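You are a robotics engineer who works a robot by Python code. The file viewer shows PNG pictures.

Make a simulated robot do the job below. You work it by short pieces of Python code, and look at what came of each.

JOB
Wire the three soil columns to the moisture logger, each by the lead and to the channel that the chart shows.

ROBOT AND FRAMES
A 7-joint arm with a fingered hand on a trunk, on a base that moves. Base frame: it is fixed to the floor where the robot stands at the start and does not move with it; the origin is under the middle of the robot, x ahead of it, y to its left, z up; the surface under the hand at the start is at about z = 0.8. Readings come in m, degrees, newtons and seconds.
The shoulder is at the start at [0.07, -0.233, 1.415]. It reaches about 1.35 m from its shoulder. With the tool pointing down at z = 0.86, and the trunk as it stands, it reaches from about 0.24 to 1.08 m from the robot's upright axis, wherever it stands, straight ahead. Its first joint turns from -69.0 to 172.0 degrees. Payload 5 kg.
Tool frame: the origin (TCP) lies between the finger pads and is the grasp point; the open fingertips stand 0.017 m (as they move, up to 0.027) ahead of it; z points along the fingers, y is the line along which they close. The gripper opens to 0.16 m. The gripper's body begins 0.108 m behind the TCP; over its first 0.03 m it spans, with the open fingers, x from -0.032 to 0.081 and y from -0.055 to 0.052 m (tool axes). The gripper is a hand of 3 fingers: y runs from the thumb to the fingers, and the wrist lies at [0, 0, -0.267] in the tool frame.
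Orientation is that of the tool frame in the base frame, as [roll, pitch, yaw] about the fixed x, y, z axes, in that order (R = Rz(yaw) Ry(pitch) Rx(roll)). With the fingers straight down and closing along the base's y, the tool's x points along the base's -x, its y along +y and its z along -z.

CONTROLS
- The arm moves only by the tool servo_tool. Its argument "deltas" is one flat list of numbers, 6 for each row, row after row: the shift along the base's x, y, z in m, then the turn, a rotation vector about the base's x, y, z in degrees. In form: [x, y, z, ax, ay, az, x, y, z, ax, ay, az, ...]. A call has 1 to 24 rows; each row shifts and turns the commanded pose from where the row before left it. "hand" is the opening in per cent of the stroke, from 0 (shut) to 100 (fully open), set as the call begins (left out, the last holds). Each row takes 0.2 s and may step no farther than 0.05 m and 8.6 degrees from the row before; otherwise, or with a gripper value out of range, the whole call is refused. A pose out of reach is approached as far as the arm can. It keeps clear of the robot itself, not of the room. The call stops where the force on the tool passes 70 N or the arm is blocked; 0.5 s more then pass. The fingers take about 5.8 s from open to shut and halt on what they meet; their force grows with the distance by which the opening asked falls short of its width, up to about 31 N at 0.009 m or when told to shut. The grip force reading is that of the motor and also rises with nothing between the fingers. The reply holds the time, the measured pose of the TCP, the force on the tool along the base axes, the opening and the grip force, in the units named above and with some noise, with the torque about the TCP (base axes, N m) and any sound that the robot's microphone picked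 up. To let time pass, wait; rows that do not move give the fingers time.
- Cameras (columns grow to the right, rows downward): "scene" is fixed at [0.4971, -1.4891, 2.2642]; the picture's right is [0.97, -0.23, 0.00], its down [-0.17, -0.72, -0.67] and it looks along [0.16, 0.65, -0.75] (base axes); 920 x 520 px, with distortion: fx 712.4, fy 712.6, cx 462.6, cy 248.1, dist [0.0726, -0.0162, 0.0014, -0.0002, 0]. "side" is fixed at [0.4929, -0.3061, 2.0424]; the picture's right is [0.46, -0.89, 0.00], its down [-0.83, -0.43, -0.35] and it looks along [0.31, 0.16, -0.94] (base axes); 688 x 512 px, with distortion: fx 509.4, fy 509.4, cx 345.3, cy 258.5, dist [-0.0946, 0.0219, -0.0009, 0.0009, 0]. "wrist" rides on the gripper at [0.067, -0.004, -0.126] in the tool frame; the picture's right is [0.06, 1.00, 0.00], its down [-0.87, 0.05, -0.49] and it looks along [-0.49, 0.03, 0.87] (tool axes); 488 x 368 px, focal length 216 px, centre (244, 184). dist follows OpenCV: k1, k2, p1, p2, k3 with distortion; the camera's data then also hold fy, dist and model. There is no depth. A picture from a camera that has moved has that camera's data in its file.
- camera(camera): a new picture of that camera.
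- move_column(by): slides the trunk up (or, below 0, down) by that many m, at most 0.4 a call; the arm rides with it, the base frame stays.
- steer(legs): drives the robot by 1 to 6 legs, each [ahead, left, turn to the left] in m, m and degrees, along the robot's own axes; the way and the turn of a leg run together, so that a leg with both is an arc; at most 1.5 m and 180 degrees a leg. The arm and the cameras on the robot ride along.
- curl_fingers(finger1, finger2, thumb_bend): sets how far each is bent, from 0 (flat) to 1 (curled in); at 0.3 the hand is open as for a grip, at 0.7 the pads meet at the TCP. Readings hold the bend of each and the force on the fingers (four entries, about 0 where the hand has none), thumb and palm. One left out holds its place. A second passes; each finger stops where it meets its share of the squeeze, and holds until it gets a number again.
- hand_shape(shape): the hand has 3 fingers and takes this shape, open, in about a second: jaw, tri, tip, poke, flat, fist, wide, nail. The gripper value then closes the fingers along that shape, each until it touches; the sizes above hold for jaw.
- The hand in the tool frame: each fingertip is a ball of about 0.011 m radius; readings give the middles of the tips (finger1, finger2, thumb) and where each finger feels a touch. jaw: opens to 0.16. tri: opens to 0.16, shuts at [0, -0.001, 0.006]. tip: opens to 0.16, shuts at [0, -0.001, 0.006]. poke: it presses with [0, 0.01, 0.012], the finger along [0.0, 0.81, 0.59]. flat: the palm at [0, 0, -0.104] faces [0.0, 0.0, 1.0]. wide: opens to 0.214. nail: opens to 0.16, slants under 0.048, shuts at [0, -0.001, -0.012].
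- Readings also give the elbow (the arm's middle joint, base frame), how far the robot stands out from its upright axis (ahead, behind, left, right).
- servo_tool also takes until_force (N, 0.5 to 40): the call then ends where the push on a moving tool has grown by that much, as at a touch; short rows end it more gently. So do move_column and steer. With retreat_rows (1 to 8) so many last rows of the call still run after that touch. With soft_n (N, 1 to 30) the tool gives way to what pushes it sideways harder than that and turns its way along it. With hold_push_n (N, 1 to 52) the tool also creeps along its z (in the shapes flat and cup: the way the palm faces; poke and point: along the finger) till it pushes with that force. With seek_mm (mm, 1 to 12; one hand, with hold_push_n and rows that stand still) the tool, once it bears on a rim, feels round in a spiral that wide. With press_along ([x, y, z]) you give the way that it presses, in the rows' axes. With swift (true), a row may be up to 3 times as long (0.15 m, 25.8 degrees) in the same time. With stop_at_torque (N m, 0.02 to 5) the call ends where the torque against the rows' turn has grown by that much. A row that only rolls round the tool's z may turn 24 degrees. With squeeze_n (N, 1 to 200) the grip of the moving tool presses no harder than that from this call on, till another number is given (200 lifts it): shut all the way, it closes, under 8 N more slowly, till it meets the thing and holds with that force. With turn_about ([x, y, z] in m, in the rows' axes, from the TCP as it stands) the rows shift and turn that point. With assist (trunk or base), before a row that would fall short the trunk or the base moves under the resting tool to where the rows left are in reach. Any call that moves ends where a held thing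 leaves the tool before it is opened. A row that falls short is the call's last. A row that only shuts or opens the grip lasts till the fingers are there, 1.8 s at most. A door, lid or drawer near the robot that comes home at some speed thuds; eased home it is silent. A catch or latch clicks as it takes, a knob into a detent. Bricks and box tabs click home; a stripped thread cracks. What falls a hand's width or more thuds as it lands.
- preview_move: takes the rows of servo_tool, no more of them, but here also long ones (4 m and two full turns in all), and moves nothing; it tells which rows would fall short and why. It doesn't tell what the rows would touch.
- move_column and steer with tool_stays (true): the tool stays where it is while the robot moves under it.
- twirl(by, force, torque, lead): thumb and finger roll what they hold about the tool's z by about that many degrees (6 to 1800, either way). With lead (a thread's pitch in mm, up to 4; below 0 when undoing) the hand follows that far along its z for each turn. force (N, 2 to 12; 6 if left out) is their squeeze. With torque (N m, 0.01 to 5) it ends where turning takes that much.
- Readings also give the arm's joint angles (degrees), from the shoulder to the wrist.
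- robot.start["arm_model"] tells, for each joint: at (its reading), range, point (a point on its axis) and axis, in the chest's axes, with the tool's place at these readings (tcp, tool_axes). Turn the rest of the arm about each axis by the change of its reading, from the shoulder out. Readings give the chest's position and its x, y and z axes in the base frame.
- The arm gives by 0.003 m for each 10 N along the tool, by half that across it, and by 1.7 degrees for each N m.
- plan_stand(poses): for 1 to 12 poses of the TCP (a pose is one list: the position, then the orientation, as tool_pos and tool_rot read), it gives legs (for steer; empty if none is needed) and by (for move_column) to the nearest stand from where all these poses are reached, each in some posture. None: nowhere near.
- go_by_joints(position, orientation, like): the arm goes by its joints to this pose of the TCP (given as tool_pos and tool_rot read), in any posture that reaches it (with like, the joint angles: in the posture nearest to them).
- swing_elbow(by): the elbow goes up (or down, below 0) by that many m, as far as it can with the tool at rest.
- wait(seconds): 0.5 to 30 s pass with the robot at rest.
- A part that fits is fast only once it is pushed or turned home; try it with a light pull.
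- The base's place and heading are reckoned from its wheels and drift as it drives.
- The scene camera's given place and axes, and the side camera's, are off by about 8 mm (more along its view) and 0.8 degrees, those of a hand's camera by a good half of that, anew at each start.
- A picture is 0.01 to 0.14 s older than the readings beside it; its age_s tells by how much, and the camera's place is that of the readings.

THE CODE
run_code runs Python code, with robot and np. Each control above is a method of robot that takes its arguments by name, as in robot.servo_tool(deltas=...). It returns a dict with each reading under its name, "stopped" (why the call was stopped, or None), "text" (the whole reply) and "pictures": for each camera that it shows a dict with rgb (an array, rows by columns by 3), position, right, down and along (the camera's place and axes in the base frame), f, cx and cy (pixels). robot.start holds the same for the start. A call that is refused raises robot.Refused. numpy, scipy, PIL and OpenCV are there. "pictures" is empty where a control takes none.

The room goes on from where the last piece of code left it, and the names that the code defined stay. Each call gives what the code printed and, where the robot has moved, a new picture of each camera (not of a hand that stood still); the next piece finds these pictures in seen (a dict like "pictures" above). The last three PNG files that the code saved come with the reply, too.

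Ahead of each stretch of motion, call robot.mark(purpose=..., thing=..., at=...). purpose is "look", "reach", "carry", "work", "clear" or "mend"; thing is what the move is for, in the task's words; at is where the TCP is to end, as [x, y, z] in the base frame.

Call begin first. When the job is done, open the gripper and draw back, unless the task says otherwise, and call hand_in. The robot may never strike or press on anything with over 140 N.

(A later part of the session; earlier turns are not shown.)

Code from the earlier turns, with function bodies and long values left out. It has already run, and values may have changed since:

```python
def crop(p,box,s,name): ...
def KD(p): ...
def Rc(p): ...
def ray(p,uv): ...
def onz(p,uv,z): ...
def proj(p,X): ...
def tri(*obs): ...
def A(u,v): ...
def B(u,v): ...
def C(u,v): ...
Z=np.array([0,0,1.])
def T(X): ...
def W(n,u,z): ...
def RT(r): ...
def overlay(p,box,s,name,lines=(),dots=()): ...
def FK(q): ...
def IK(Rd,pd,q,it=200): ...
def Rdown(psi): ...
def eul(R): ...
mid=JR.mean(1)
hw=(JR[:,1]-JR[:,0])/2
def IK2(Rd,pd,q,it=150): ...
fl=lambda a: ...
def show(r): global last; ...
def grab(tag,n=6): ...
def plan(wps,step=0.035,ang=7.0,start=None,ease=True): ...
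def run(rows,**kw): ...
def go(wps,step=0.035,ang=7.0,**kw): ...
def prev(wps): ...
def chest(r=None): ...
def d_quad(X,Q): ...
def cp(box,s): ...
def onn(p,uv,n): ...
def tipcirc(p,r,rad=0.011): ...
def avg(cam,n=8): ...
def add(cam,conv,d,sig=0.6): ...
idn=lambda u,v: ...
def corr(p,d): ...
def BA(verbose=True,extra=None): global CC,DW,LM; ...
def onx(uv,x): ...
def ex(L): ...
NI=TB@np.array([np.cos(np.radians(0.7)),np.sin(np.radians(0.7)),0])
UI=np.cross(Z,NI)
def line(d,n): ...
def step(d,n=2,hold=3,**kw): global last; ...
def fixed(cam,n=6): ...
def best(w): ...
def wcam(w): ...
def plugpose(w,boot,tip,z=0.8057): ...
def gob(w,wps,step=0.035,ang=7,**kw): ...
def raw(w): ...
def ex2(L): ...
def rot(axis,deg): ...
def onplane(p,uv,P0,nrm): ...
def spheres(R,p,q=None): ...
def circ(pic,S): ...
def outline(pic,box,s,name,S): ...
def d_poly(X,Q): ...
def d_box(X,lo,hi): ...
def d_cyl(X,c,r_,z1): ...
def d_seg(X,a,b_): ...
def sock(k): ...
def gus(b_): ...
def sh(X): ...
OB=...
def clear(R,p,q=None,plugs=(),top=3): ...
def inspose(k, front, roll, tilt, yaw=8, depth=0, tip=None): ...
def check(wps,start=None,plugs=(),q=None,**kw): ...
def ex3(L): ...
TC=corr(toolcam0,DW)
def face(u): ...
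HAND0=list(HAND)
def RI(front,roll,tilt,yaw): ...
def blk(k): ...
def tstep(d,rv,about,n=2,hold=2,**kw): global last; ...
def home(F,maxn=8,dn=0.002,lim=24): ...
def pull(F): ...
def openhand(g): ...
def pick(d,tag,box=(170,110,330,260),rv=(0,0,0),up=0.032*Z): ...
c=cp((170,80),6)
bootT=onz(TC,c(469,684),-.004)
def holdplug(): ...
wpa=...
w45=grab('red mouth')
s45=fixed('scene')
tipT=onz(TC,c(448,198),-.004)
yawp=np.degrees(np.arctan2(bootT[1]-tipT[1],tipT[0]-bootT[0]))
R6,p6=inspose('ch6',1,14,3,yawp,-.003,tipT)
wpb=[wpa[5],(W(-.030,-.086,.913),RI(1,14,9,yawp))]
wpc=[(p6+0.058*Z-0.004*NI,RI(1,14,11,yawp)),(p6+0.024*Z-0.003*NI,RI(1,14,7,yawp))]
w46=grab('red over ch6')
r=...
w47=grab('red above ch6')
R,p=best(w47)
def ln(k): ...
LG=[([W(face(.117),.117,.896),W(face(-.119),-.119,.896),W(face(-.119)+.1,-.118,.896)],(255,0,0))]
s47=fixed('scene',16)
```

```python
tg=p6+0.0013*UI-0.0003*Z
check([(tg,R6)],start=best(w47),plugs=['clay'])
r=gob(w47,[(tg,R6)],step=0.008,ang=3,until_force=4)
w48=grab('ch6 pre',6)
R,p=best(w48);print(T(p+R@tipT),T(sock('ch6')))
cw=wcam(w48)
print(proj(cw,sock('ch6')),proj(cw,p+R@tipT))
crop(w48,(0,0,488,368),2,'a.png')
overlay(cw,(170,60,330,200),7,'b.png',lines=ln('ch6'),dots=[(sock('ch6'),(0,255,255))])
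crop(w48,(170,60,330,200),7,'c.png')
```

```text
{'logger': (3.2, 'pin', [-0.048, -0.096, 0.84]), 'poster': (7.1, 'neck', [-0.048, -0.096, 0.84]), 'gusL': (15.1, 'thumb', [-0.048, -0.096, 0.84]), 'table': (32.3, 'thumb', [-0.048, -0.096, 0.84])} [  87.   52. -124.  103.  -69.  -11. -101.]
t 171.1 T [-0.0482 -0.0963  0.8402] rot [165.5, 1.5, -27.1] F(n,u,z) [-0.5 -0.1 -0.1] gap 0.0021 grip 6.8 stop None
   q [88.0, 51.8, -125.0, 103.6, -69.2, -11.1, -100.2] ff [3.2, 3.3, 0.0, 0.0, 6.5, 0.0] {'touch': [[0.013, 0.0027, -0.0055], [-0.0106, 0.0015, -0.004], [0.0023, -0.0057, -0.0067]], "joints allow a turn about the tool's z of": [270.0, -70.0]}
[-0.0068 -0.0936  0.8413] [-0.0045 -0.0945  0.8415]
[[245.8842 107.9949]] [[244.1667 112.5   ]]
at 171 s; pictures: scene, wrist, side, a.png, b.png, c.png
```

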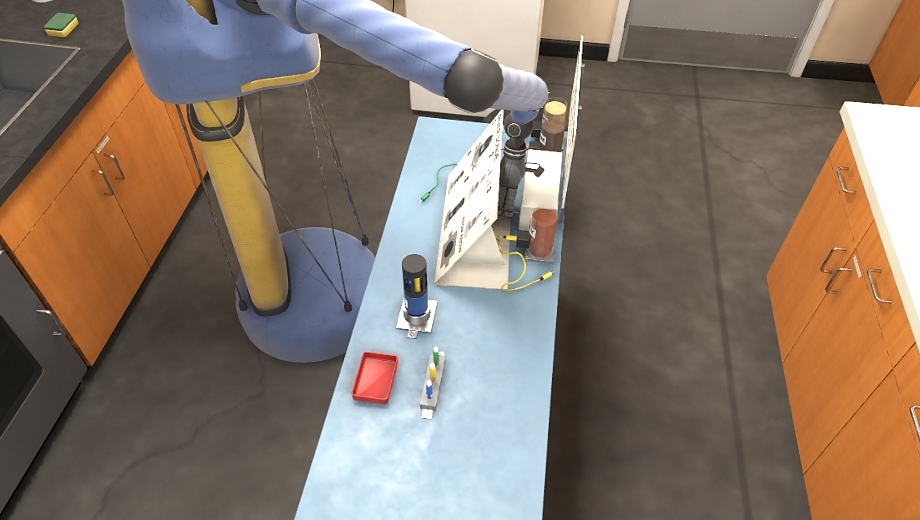

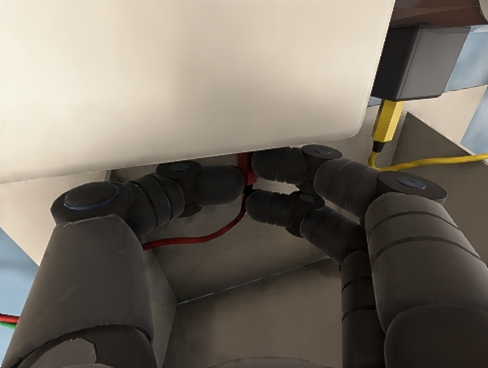

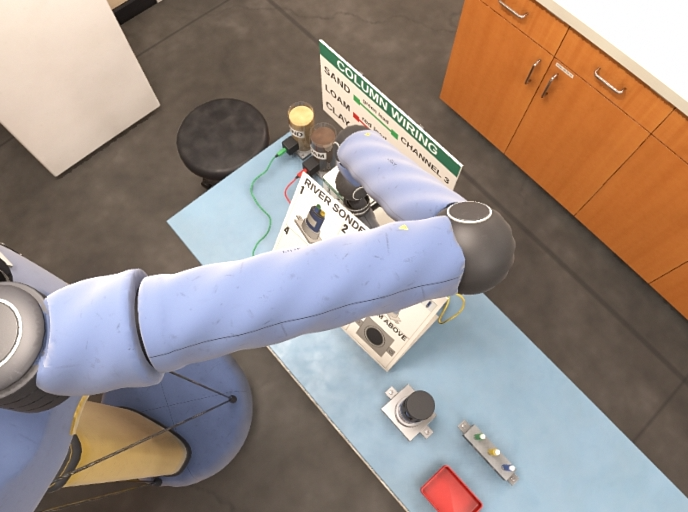

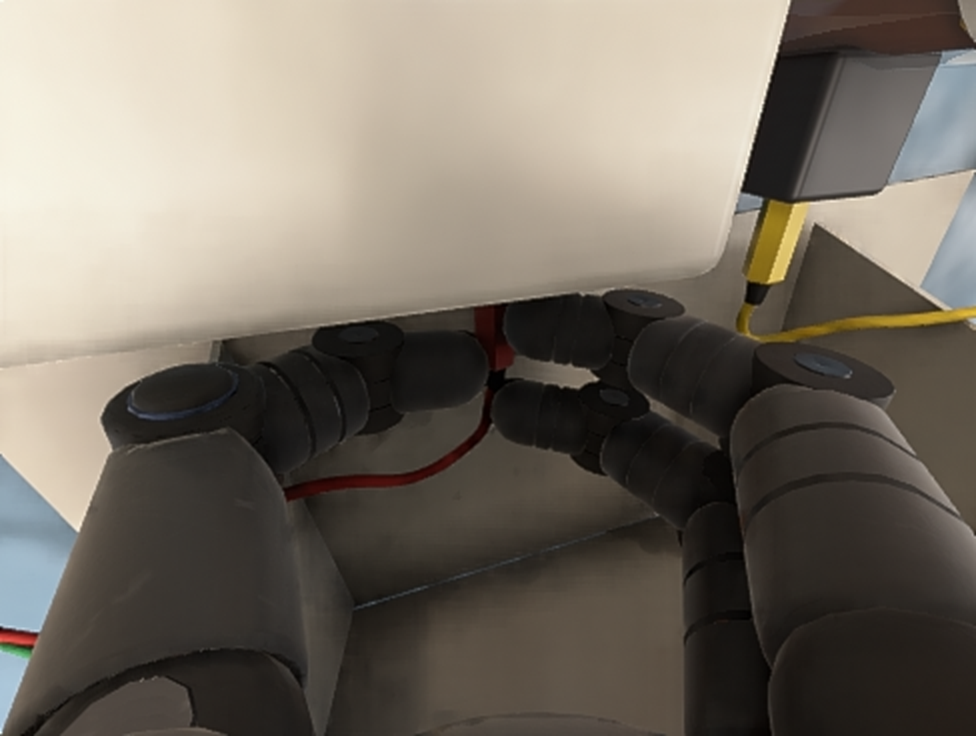

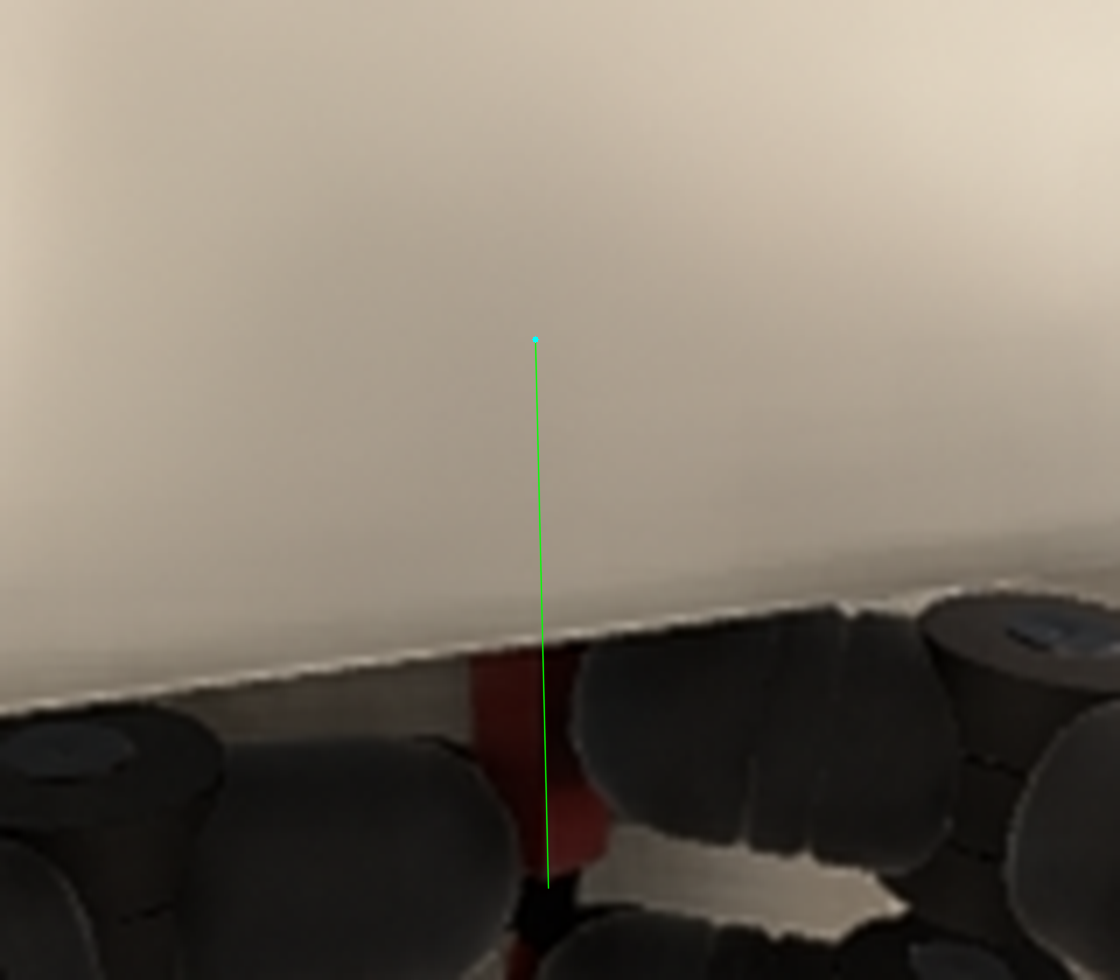

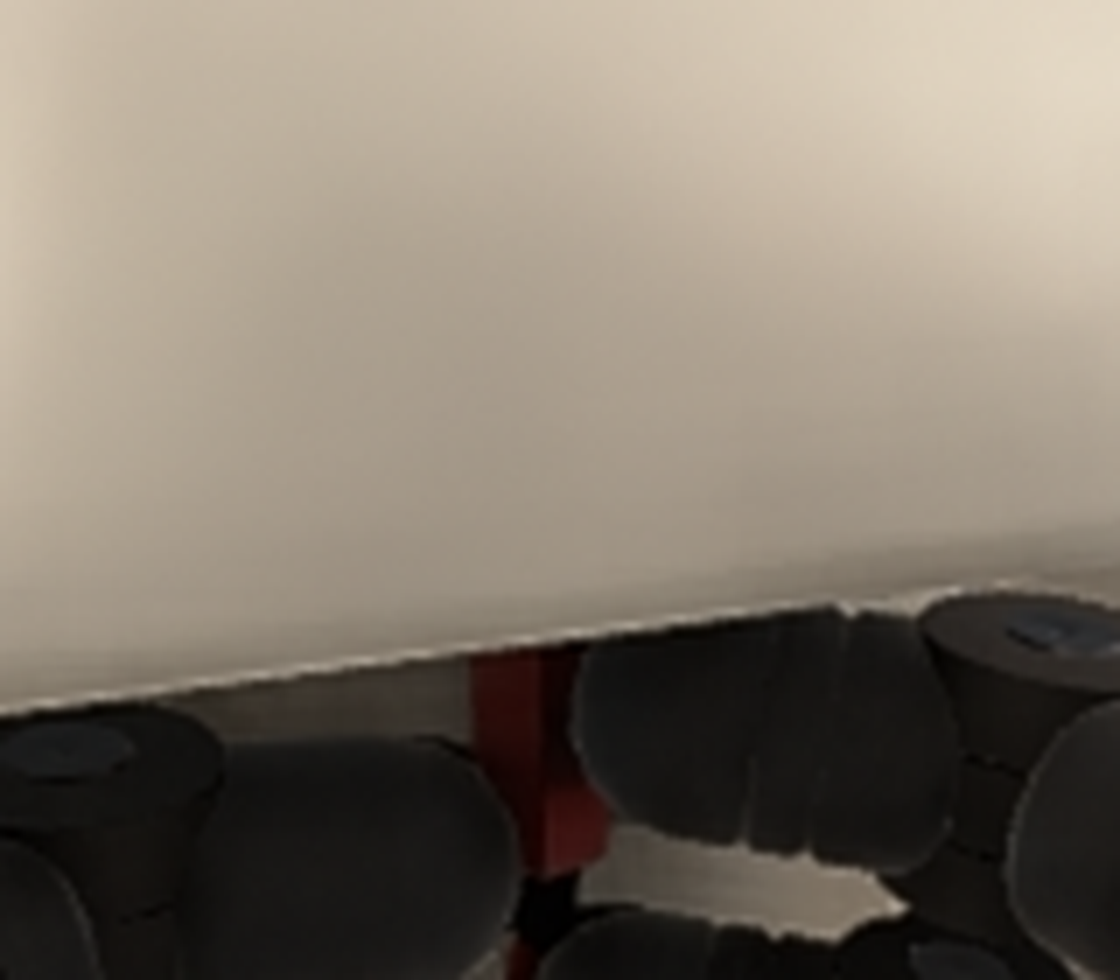

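```python
overlay(cw,(340,10,488,180),6,'b.png',lines=blk('clay')+ln('clay'),dots=[(sock('clay'),(0,255,255))])
print(LG)
sc=fixed('scene',6)
overlay(sc,(480,170,560,260),10,'c.png',dots=[(sock('ch6'),(0,255,255)),(sock('clay'),(0,255,255)),(p+R@tipT,(255,0,255))])
crop(sc,(480,170,560,260),10,'a.png')
```

```text
[([array([1.0583, 0.0571, 0.896 ]), array([ 0.9737, -0.1633,  0.896 ]), array([ 1.0671, -0.1992,  0.896 ])], (255, 0, 0))]
at 171 s; pictures: b.png, c.png, a.png
```

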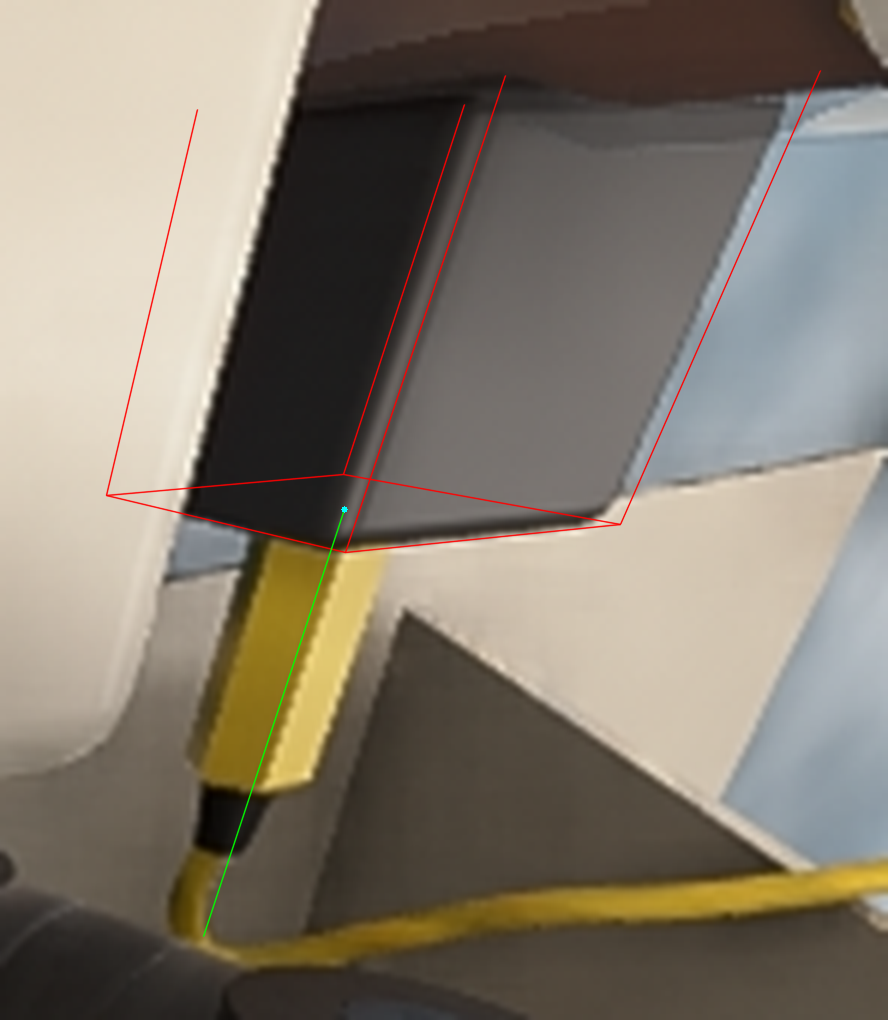

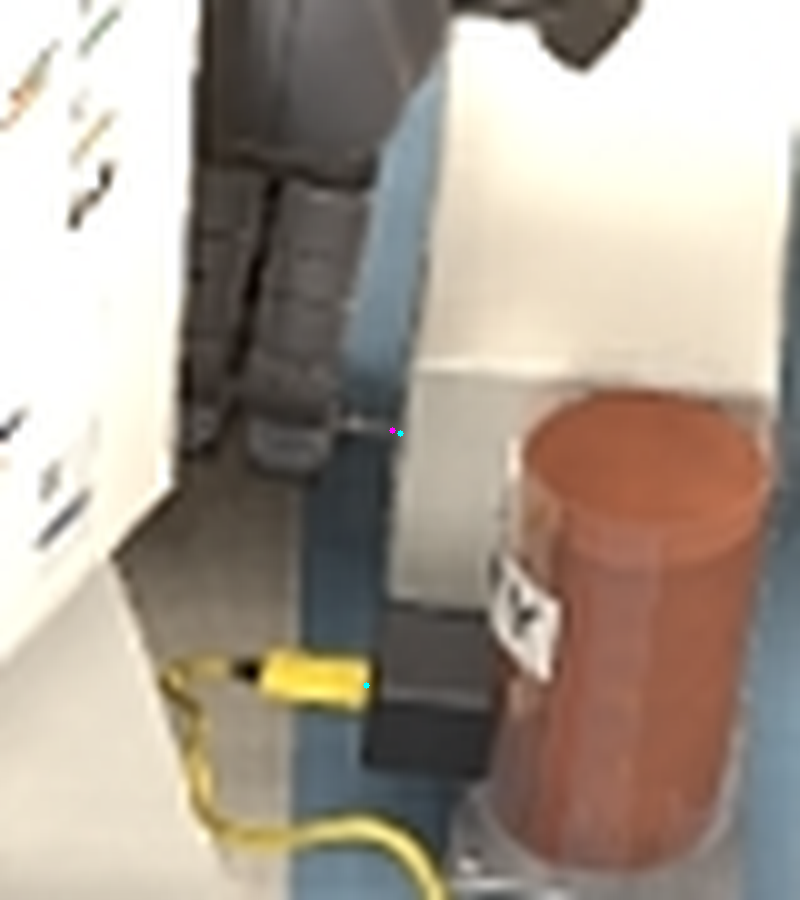

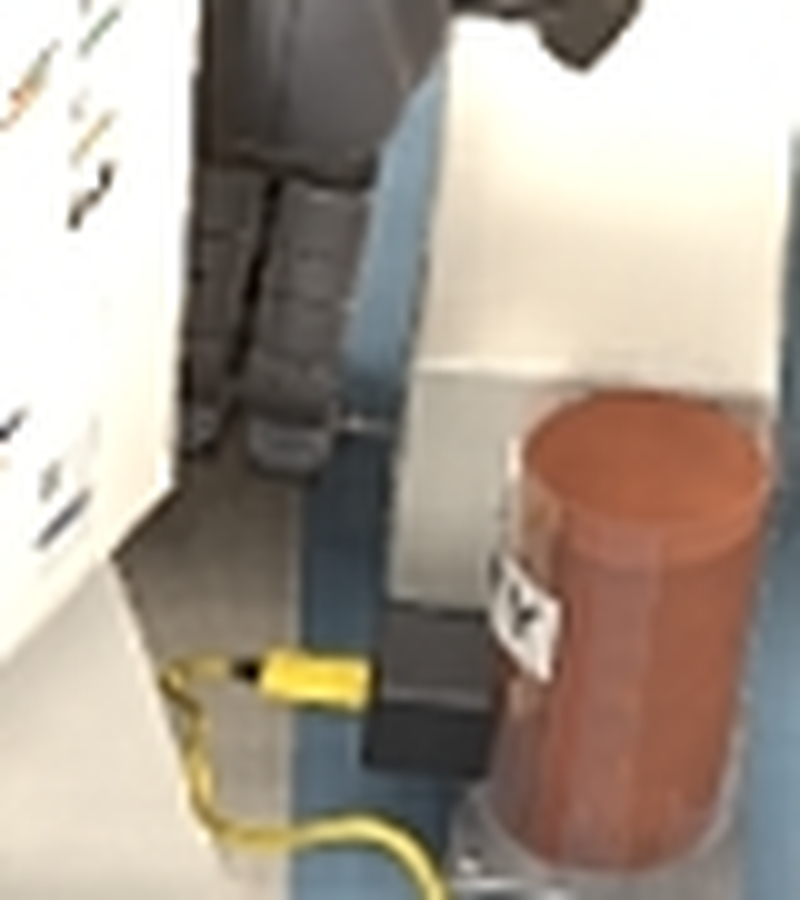

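```python
robot.mark(purpose='work',thing='red lead plug into channel 6',at=fl(p+0.016*NI))
r=run(np.vstack([line(0.001*NI+0.0003*UI,1),line(0.008*NI,6)]),until_force=3)
w49=grab('ch6 feed',6)
R,p=best(w49);print(T(p+R@tipT),T(sock('ch6')), (p+R@tipT-sock('ch6'))@NI)
print(last['text'])
crop(w49,(170,100,330,240),7,'c.png')
sc=fixed('scene',6);crop(sc,(480,170,560,260),10,'a.png')
```

```text
t 173.2 T [-0.0414 -0.097   0.8408] rot [165.6, 1.5, -27.1] F(n,u,z) [1.  0.2 0.3] gap 0.0022 grip 7.1 stop stopped in row 7: the force on the tool changed by as much as was asked; the commanded pose now lies on the row's line, as far along as the tool got
   q [88.0, 51.7, -124.8, 102.9, -69.2, -10.7, -100.8] ff [2.7, 4.0, 0.0, 0.0, 7.5, 0.1] {'touch': [[0.0122, 0.004, -0.0055], [-0.0106, 0.0017, -0.0049], [0.0045, -0.0062, -0.0048]], "joints allow a turn about the tool's z of": [270.0, -70.0], 'stopped in row 7': "the force on the tool changed by as much as was asked; the commanded pose now lies on the row's line, as far along as the tool got"}
[ 0.0001 -0.0946  0.8421] [-0.0045 -0.0945  0.8415] 0.004587962160041723
clock: 173.2
tool_pos: [0.9473, -0.1292, 0.8408]
tool_rot: [165.6, 1.5, -27.1]
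contact_force: [1.0, -0.2, 0.3]
torque: [0.03, 0.0, 0.01]
finger_gap: 0.0022
grip_force: 7.1
shape: nail
bend: [0.74, 0.75, 0.6]
finger forces: [2.7, 4.0, 0.0, 0.0, 7.5, 0.1]
fingertips: [[0.0146, 0.0114, -0.0114], [-0.0145, 0.0085, -0.0119], [0.0, -0.0143, -0.0131]]
touch: [[0.0122, 0.004, -0.0055], [-0.0106, 0.0017, -0.0049], [0.0045, -0.0062, -0.0048]]
joint angles: [88.0, 51.7, -124.8, 102.9, -69.2, -10.7, -100.8]
elbow: [0.7839, -0.3192, 1.4423]
joints allow a turn about the tool's z of: [270.0, -70.0]
trunk travel left (down, up): [-0.868, 0.072]
robot x, y, heading: [0.3282, 0.3261, 0.8]
stands out: [0.751, 0.28, 0.28, 0.762]
chest position: [0.337, 0.3189, 1.4768]
chest axes: [[0.9998, 0.0176, -0.0043], [-0.0176, 0.9998, 0.005], [0.0043, -0.005, 1.0]]
stopped in row 7: the force on the tool changed by as much as was asked; the commanded pose now lies on the row's line, as far along as the tool got
at 173 s; pictures: scene, wrist, side, c.png, a.png
```

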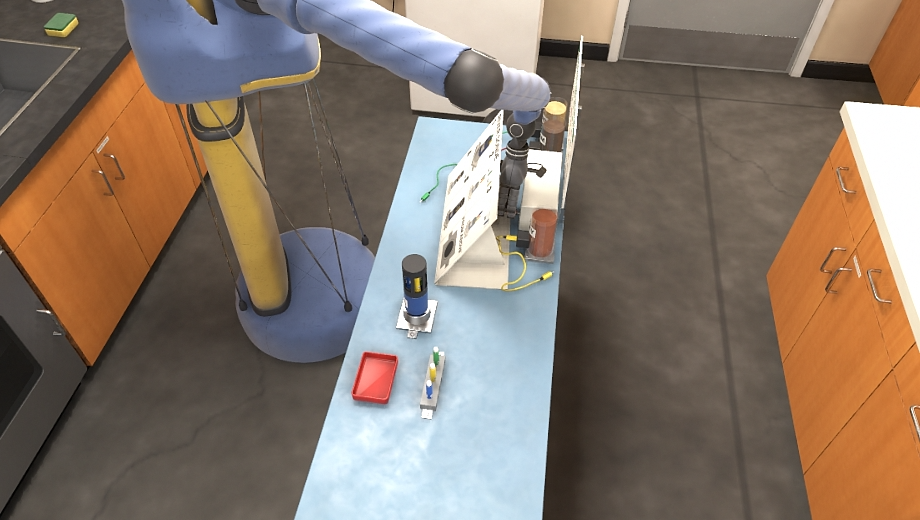

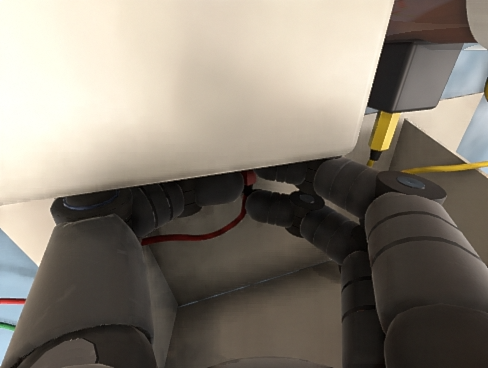

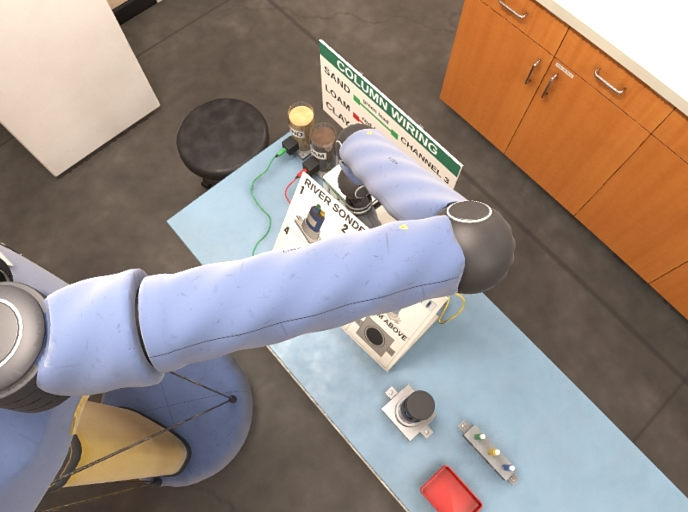

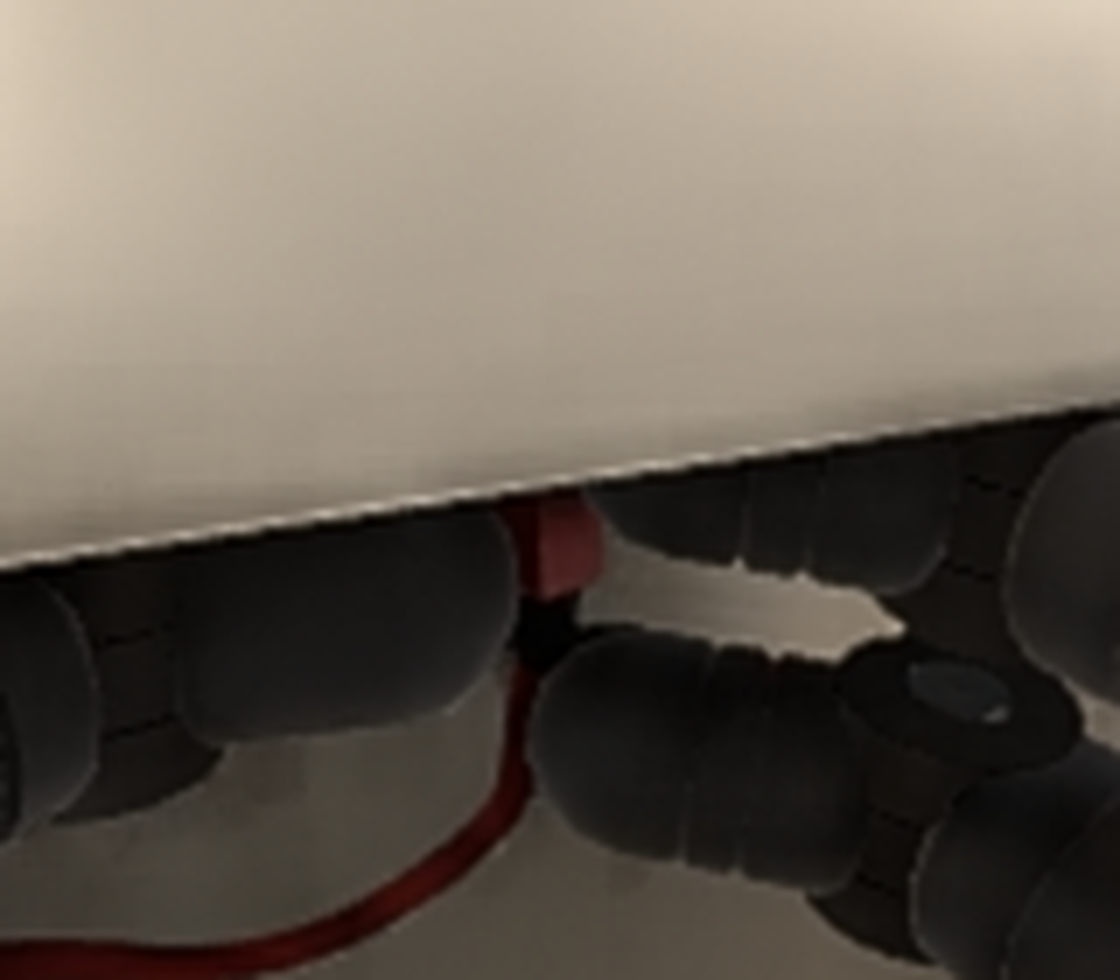

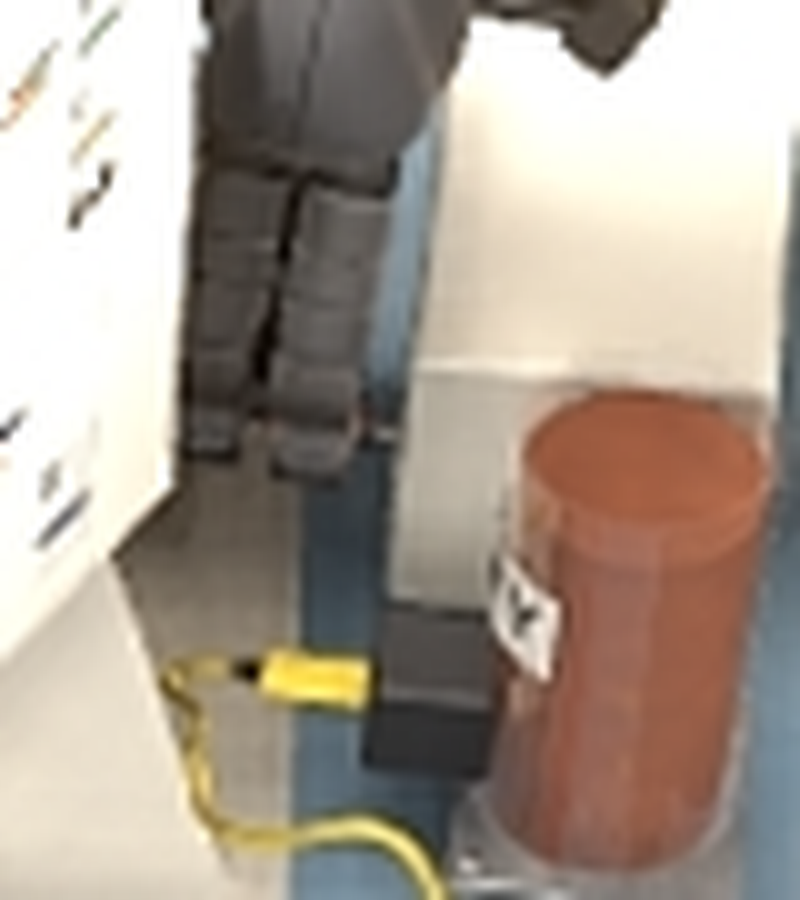

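```python
R,p=RT(last)
F=tstep(0.0018*NI,-0.8*UI,R@tipT,squeeze_n=13)
R,p=RT(last)
if abs(F[1])<4 and abs(F[2])<4 and F[0]>-10:
    F=tstep(0.0018*NI,-0.8*UI,R@tipT,squeeze_n=20)
    F,snap=home(F)
    print(snap)
w50=grab('ch6 home',4)
R,p=best(w50);print((p+R@tipT-sock('ch6'))@NI)
crop(w50,(170,100,330,240),7,'c.png')
sc=fixed('scene',6);crop(sc,(480,170,560,260),10,'a.png')
```

```text
174.0 [-0.0417 -0.0961  0.839 ] [165.9, 0.7, -26.8] F [-2.6  1.8  0.2] M [ 0.01 -0.04  0.08] ff [6.3, 5.7, 0.1, 0.0, 12.1, 0.1] None None
175.0 [-0.037  -0.0957  0.8382] [166.0, -0.4, -26.8] F [-2.2  2.4  0.2] M [ 0.01 -0.02  0.06] ff [9.7, 9.4, 0.0, 0.1, 19.0, 0.1] None None
175.9 [-0.0376 -0.0966  0.8384] [166.0, -0.4, -26.9] F [-5.7  1.   0. ] M [0.02 0.01 0.04] ff [10.2, 12.2, 0.0, 0.1, 20.1, 0.1] None []
176.8 [-0.0361 -0.0954  0.8391] [165.9, -0.4, -26.8] F [-9.1  1.3 -0.4] M [-0.   -0.02  0.03] ff [10.5, 13.1, 0.1, 0.1, 20.1, 0.0] None []
177.7 [-0.0343 -0.0953  0.8372] [165.9, -0.3, -26.8] F [-11.9   1.7   0.6] M [-0.01 -0.08  0.05] ff [10.6, 13.6, 0.1, 0.0, 19.7, 0.0] None []
178.6 [-0.0314 -0.0948  0.8376] [166.0, -0.4, -26.8] F [-8.5  1.4  0.4] M [-0.04 -0.06  0.07] ff [10.7, 13.8, 0.1, 0.1, 20.1, 0.0] None ['heard: snap']
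179.3 [-0.0312 -0.0944  0.8376] [165.9, -0.3, -26.8] F [-9.   0.7  0.5] M [-0.02 -0.04  0.  ] ff [11.4, 13.8, 0.0, 0.0, 19.6, 0.1] None []
180.1 [-0.0312 -0.0943  0.8376] [165.9, -0.3, -26.8] F [-11.8  -0.7   1.2] M [-0.02 -0.06 -0.02] ff [11.9, 14.8, 0.0, 0.0, 19.2, 0.0] None []
True
0.014464058030170932
at 180 s; pictures: scene, wrist, side, c.png, a.png
```

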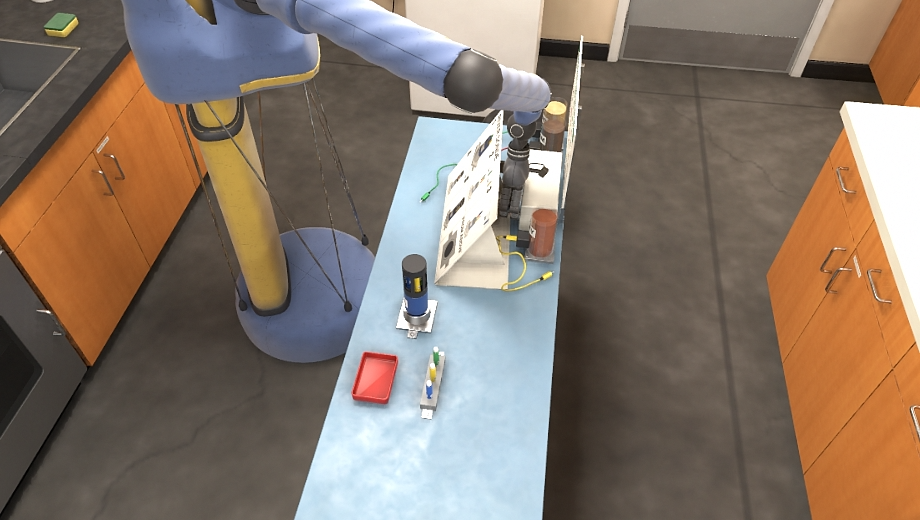

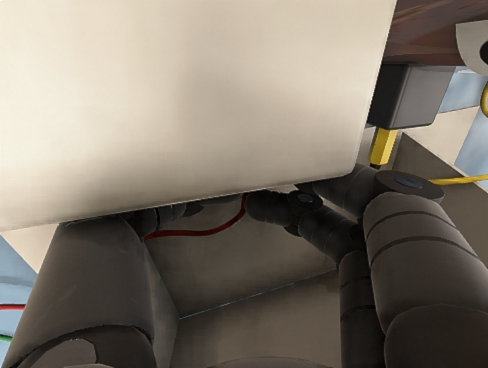

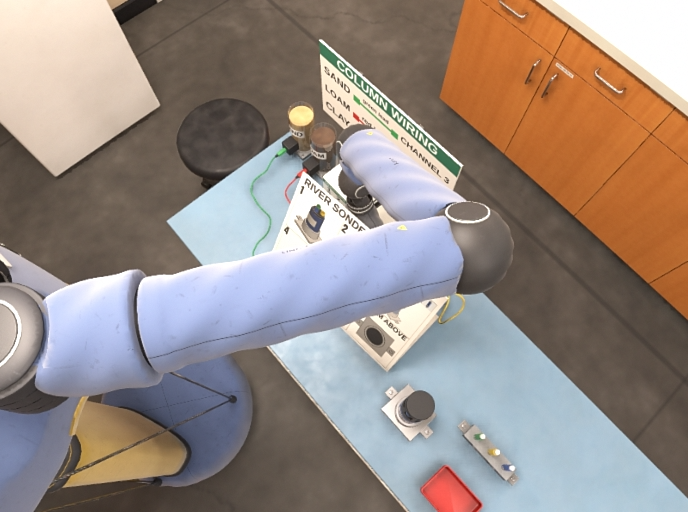

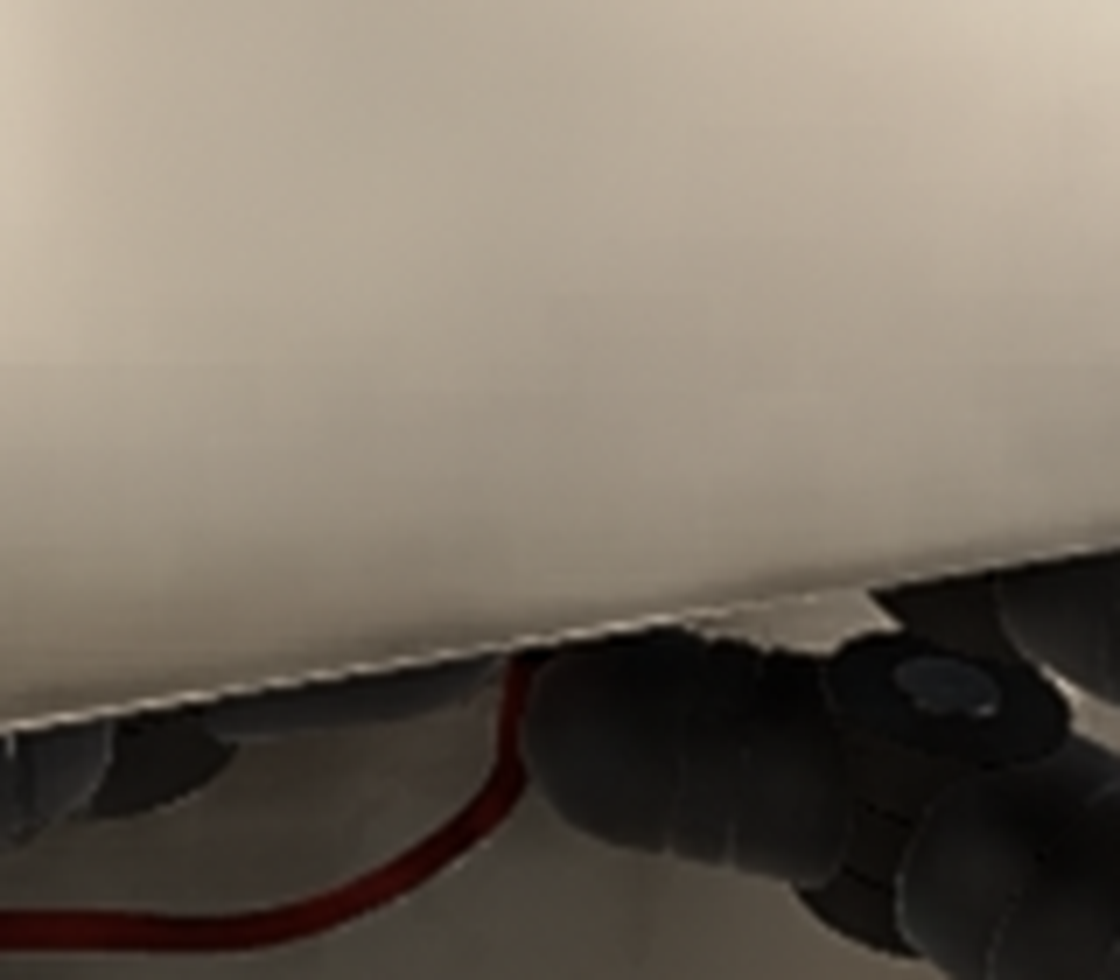

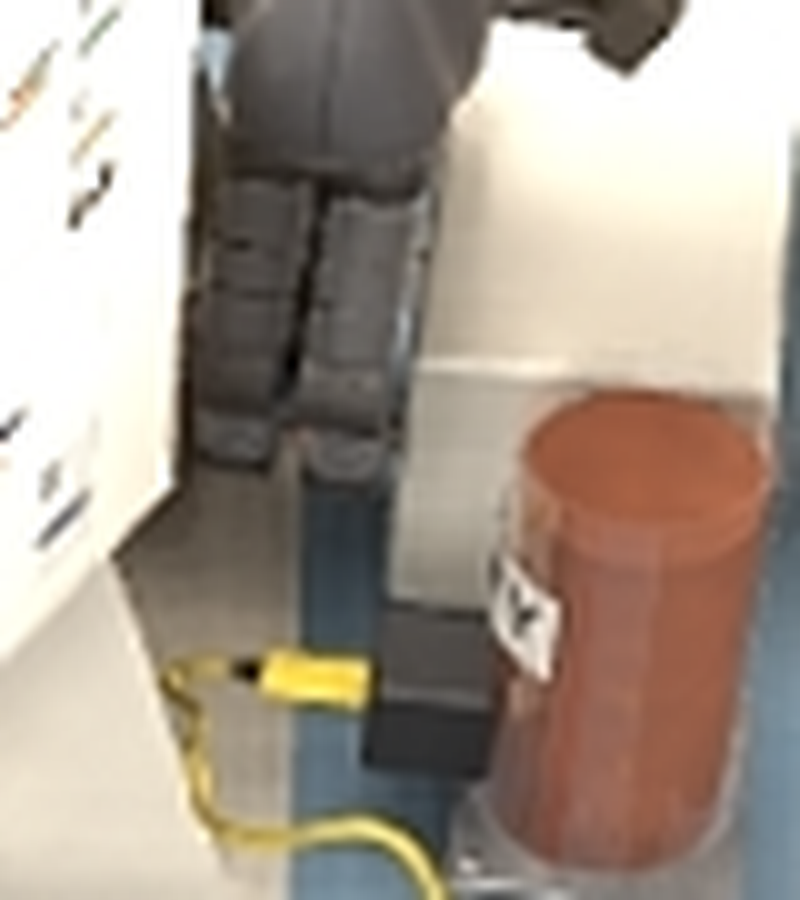

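```python
F=pull(F)
w51=grab('ch6 pull',4)
R,p=best(w51);dep=(p+R@tipT-sock('ch6'))@NI;print(dep,T(p+R@tipT),F)
if F[0]>0.9 and dep>0.012:
    robot.mark(purpose='clear',thing='red lead plug in channel 6',at=fl(W(-0.008,-0.06,0.96)))
    r=run(line(0.001*NI,1),hand=12)
    w52=grab('ch6 open',4)
    print(last['fingertips'])
print(OB.keys())
print(HAND0)
```

```text
181.4 [-0.0325 -0.0939  0.8379] [165.8, -0.4, -27.0] F [ 2.  -2.3  0. ] M [-0.01  0.08 -0.03] ff [11.6, 12.3, 0.0, 0.1, 19.7, 0.0] None []
0.013247547667692351 [ 0.0087 -0.0919  0.8413] [ 1.9772 -2.2502  0.03  ]
t 182.4 T [-0.032  -0.0939  0.8369] rot [165.8, -0.4, -26.9] F(n,u,z) [0.1 0.3 0.2] gap 0.019 grip 0.1 stop None
   q [87.7, 51.7, -124.6, 102.8, -68.5, -12.6, -100.7] ff [0.0, 0.1, 0.0, 0.1, 0.0, 0.1] {"joints allow a turn about the tool's z of": [270.0, -70.0]}
[[0.0146, 0.021, -0.0125], [-0.0158, 0.0203, -0.0123], [-0.0006, -0.0215, -0.0132]]
dict_keys(['poster', 'gusL', 'gusR', 'logger', 'chart', 'cols', 'blocks', 'table', 'sonde'])
[((0, -0.0147, -0.0128), (0, -0.04, -0.019), 0.0125, 'thumb'), ((0, -0.04, -0.019), (0, -0.064, -0.052), 0.014, 'thumb'), ((0, -0.064, -0.052), (0, -0.035, -0.115), 0.015, 'thumb'), ((0.015, 0.011, -0.0115), (0.015, 0.036, -0.019), 0.0112, 'f+1'), ((0.015, 0.036, -0.019), (0.015, 0.058, -0.052), 0.0125, 'f+1'), ((0.015, 0.058, -0.052), (0.015, 0.035, -0.115), 0.0135, 'f+1'), ((-0.015, 0.011, -0.0115), (-0.015, 0.036, -0.019), 0.0112, 'f-1'), ((-0.015, 0.036, -0.019), (-0.015, 0.058, -0.052), 0.0125, 'f-1'), ((-0.015, 0.058, -0.052), (-0.015, 0.035, -0.115), 0.0135, 'f-1'), ((0, -0.027, -0.135), (0, 0.027, -0.135), 0.031, 'palm'), ((0.03, -0.004, -0.135), (0.072, -0.004, -0.135), 0.014, 'cam'), ((-0.036, 0, -0.15), (-0.036, 0, -0.13), 0.013, 'box'), ((0, 0, -0.15), (0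, 0, -0.26), 0.03, 'neck'), ((0, 0, -0.267), (0, 0, -0.268), 0.04, 'j6')]
at 182 s; pictures: scene, wrist, side
```

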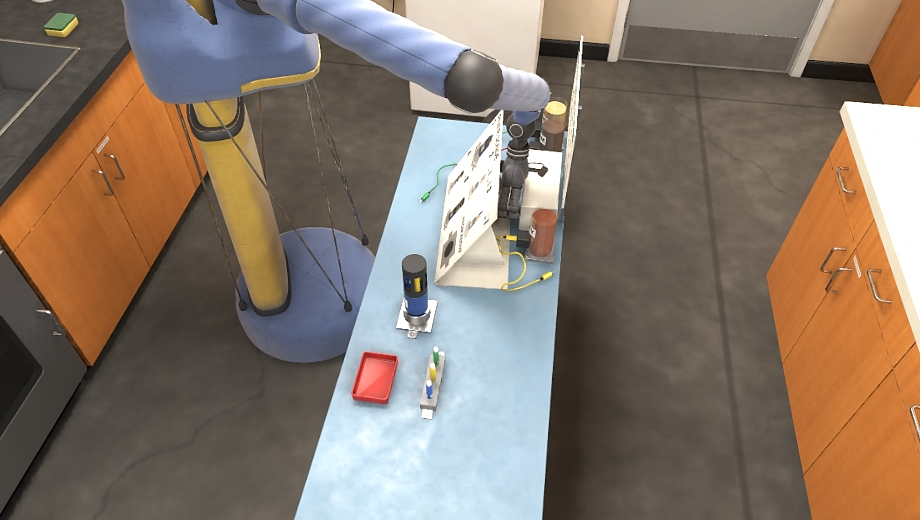

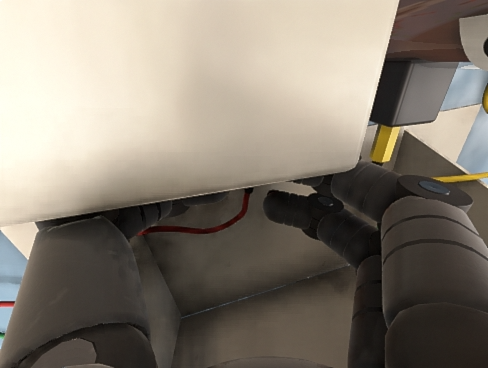

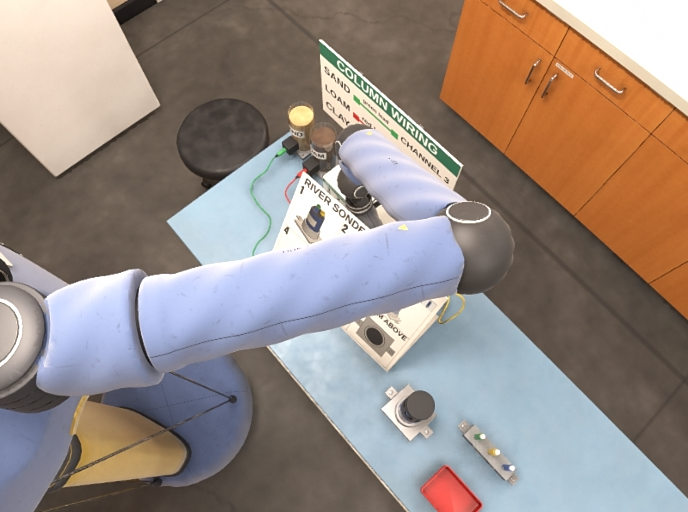

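```python
sc=fixed('scene',8);sd=fixed('side',8)
crop(sc,(405,150,475,215),12,'a.png');crop(sc,(485,225,570,300),11,'b.png')
print(mid,hw)
Rb,b=chest()
def swivel(Rw,pw,q,Rb,b,n=40,st=0.08):
    Rd,pd=Rb.T@Rw,Rb.T@(pw-b);q,e=IK(Rd,pd,q);out=[q.copy()]
    for sg in(1,-1):
        qq=q.copy();prevn=None;o=[]
        for i in range(n):
            R_,p_,ps,ax=FK(qq);J=np.vstack([np.cross(ax,p_-ps).T,0.3*ax.T]);nv=np.linalg.svd(J)[2][-1]
            if prevn is None: nv=nv*sg*np.sign(nv[2])
            elif nv@prevn<0: nv=-nv
            prevn=nv;qq,e=IK(Rd,pd,qq+np.degrees(nv*st));o.append(qq.copy())
        out=out+o if sg>0 else o[::-1]+out
    return np.array(out)
qc=np.array(last['joint angles'])
np.set_printoptions(linewidth=200)
q=qc.copy();q[6]=170
S_=swivel(Rdown(67),W(-0.285,-0.045,0.801),q,Rb,b)
for s in S_[::4]: print(s.round(0),(hw-np.abs(s-mid)).min().round(1))
R3,p3=inspose('ch3',0,38,0,8,0.0)
q=qc.copy();q[6]=65
S_=swivel(R3,p3,q,Rb,b)
print()
for s in S_[::4]: print(s.round(0),(hw-np.abs(s-mid)).min().round(1))
```

```text
[52. 62.  0. 73.  0.  0.  0.] [118.  85. 147.  71.  84. 115. 172.]
[  82.  -29. -226.  128.   53.  -34.  225.] -79.1
[  89.  -21. -215.  128.   42.  -32.  222.] -68.5
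[  94.  -12. -206.  129.   31.  -31.  219.] -58.8
[  98.   -3. -197.  129.   20.  -29.  216.] -49.8
[ 100.    8. -188.  129.    8.  -29.  213.] -41.4
[ 101.   19. -180.  129.   -4.  -29.  209.] -37.1
[ 100.   29. -171.  129.  -15.  -29.  206.] -33.7
[  97.   39. -162.  129.  -26.  -30.  203.] -30.5
[  92.   48. -151.  128.  -37.  -31.  200.] -27.7
[  85.   54. -138.  128.  -46.  -32.  197.] -25.4
[  76.   59. -125.  128.  -53.  -34.  196.] -23.5
[  65.   62. -112.  128.  -60.  -35.  194.] -22.1
[ 55.  63. -98. 127. -65. -36. 193.] -20.9
[ 44.  63. -84. 127. -71. -37. 192.] -19.8
[ 33.  62. -71. 127. -76. -38. 191.] -18.9
[ 23.  60. -57. 127. -83. -40. 190.] -18.0
[ 14.  56. -44. 126. -90. -42. 189.] -17.3
[  6.  50. -32. 126. -99. -44. 189.] -16.8
[   1.   43.  -21.  125. -110.  -47.  189.] -26.3
[  -2.   34.  -11.  124. -123.  -50.  190.] -38.6
[  -3.   25.   -3.  124. -136.  -52.  193.] -51.9

[  86.  -38. -229.   97.   25.   23.  134.] -82.3
[  92.  -34. -218.   98.   14.   24.  128.] -71.0
[  96.  -28. -207.   98.    2.   25.  122.] -60.4
[  99.  -22. -198.   98.  -10.   25.  116.] -50.5
[ 101.  -15. -188.   97.  -22.   23.  109.] -41.1
[ 101.   -7. -179.   97.  -35.   21.  103.] -31.9
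[ 100.    0. -170.   96.  -47.   17.   98.] -22.6
[  98.    8. -160.   94.  -58.   12.   92.] -12.9
[  94.   15. -150.   93.  -69.    7.   88.] -2.7
[  89.   21. -139.   91.  -79.   -0.   85.] 5.0
[  84.   25. -127.   90.  -88.   -7.   82.] -4.2
[  77.   29. -115.   88.  -97.  -14.   81.] -13.0
[  70.   31. -102.   86. -105.  -21.   81.] -21.4
[  62.   31.  -90.   84. -114.  -28.   82.] -29.9
[  55.   31.  -78.   83. -123.  -35.   84.] -38.9
[  49.   28.  -66.   81. -133.  -42.   88.] -48.8
[  44.   25.  -56.   78. -144.  -48.   94.] -59.7
[  40.   21.  -47.   77. -156.  -52.  102.] -71.6
[  36.   17.  -40.   75. -168.  -55.  111.] -84.1
[  34.   14.  -34.   75. -181.  -56.  122.] -96.9
[  31.   10.  -27.   76. -194.  -54.  132.] -109.8
at 182 s; pictures: a.png, b.png
```

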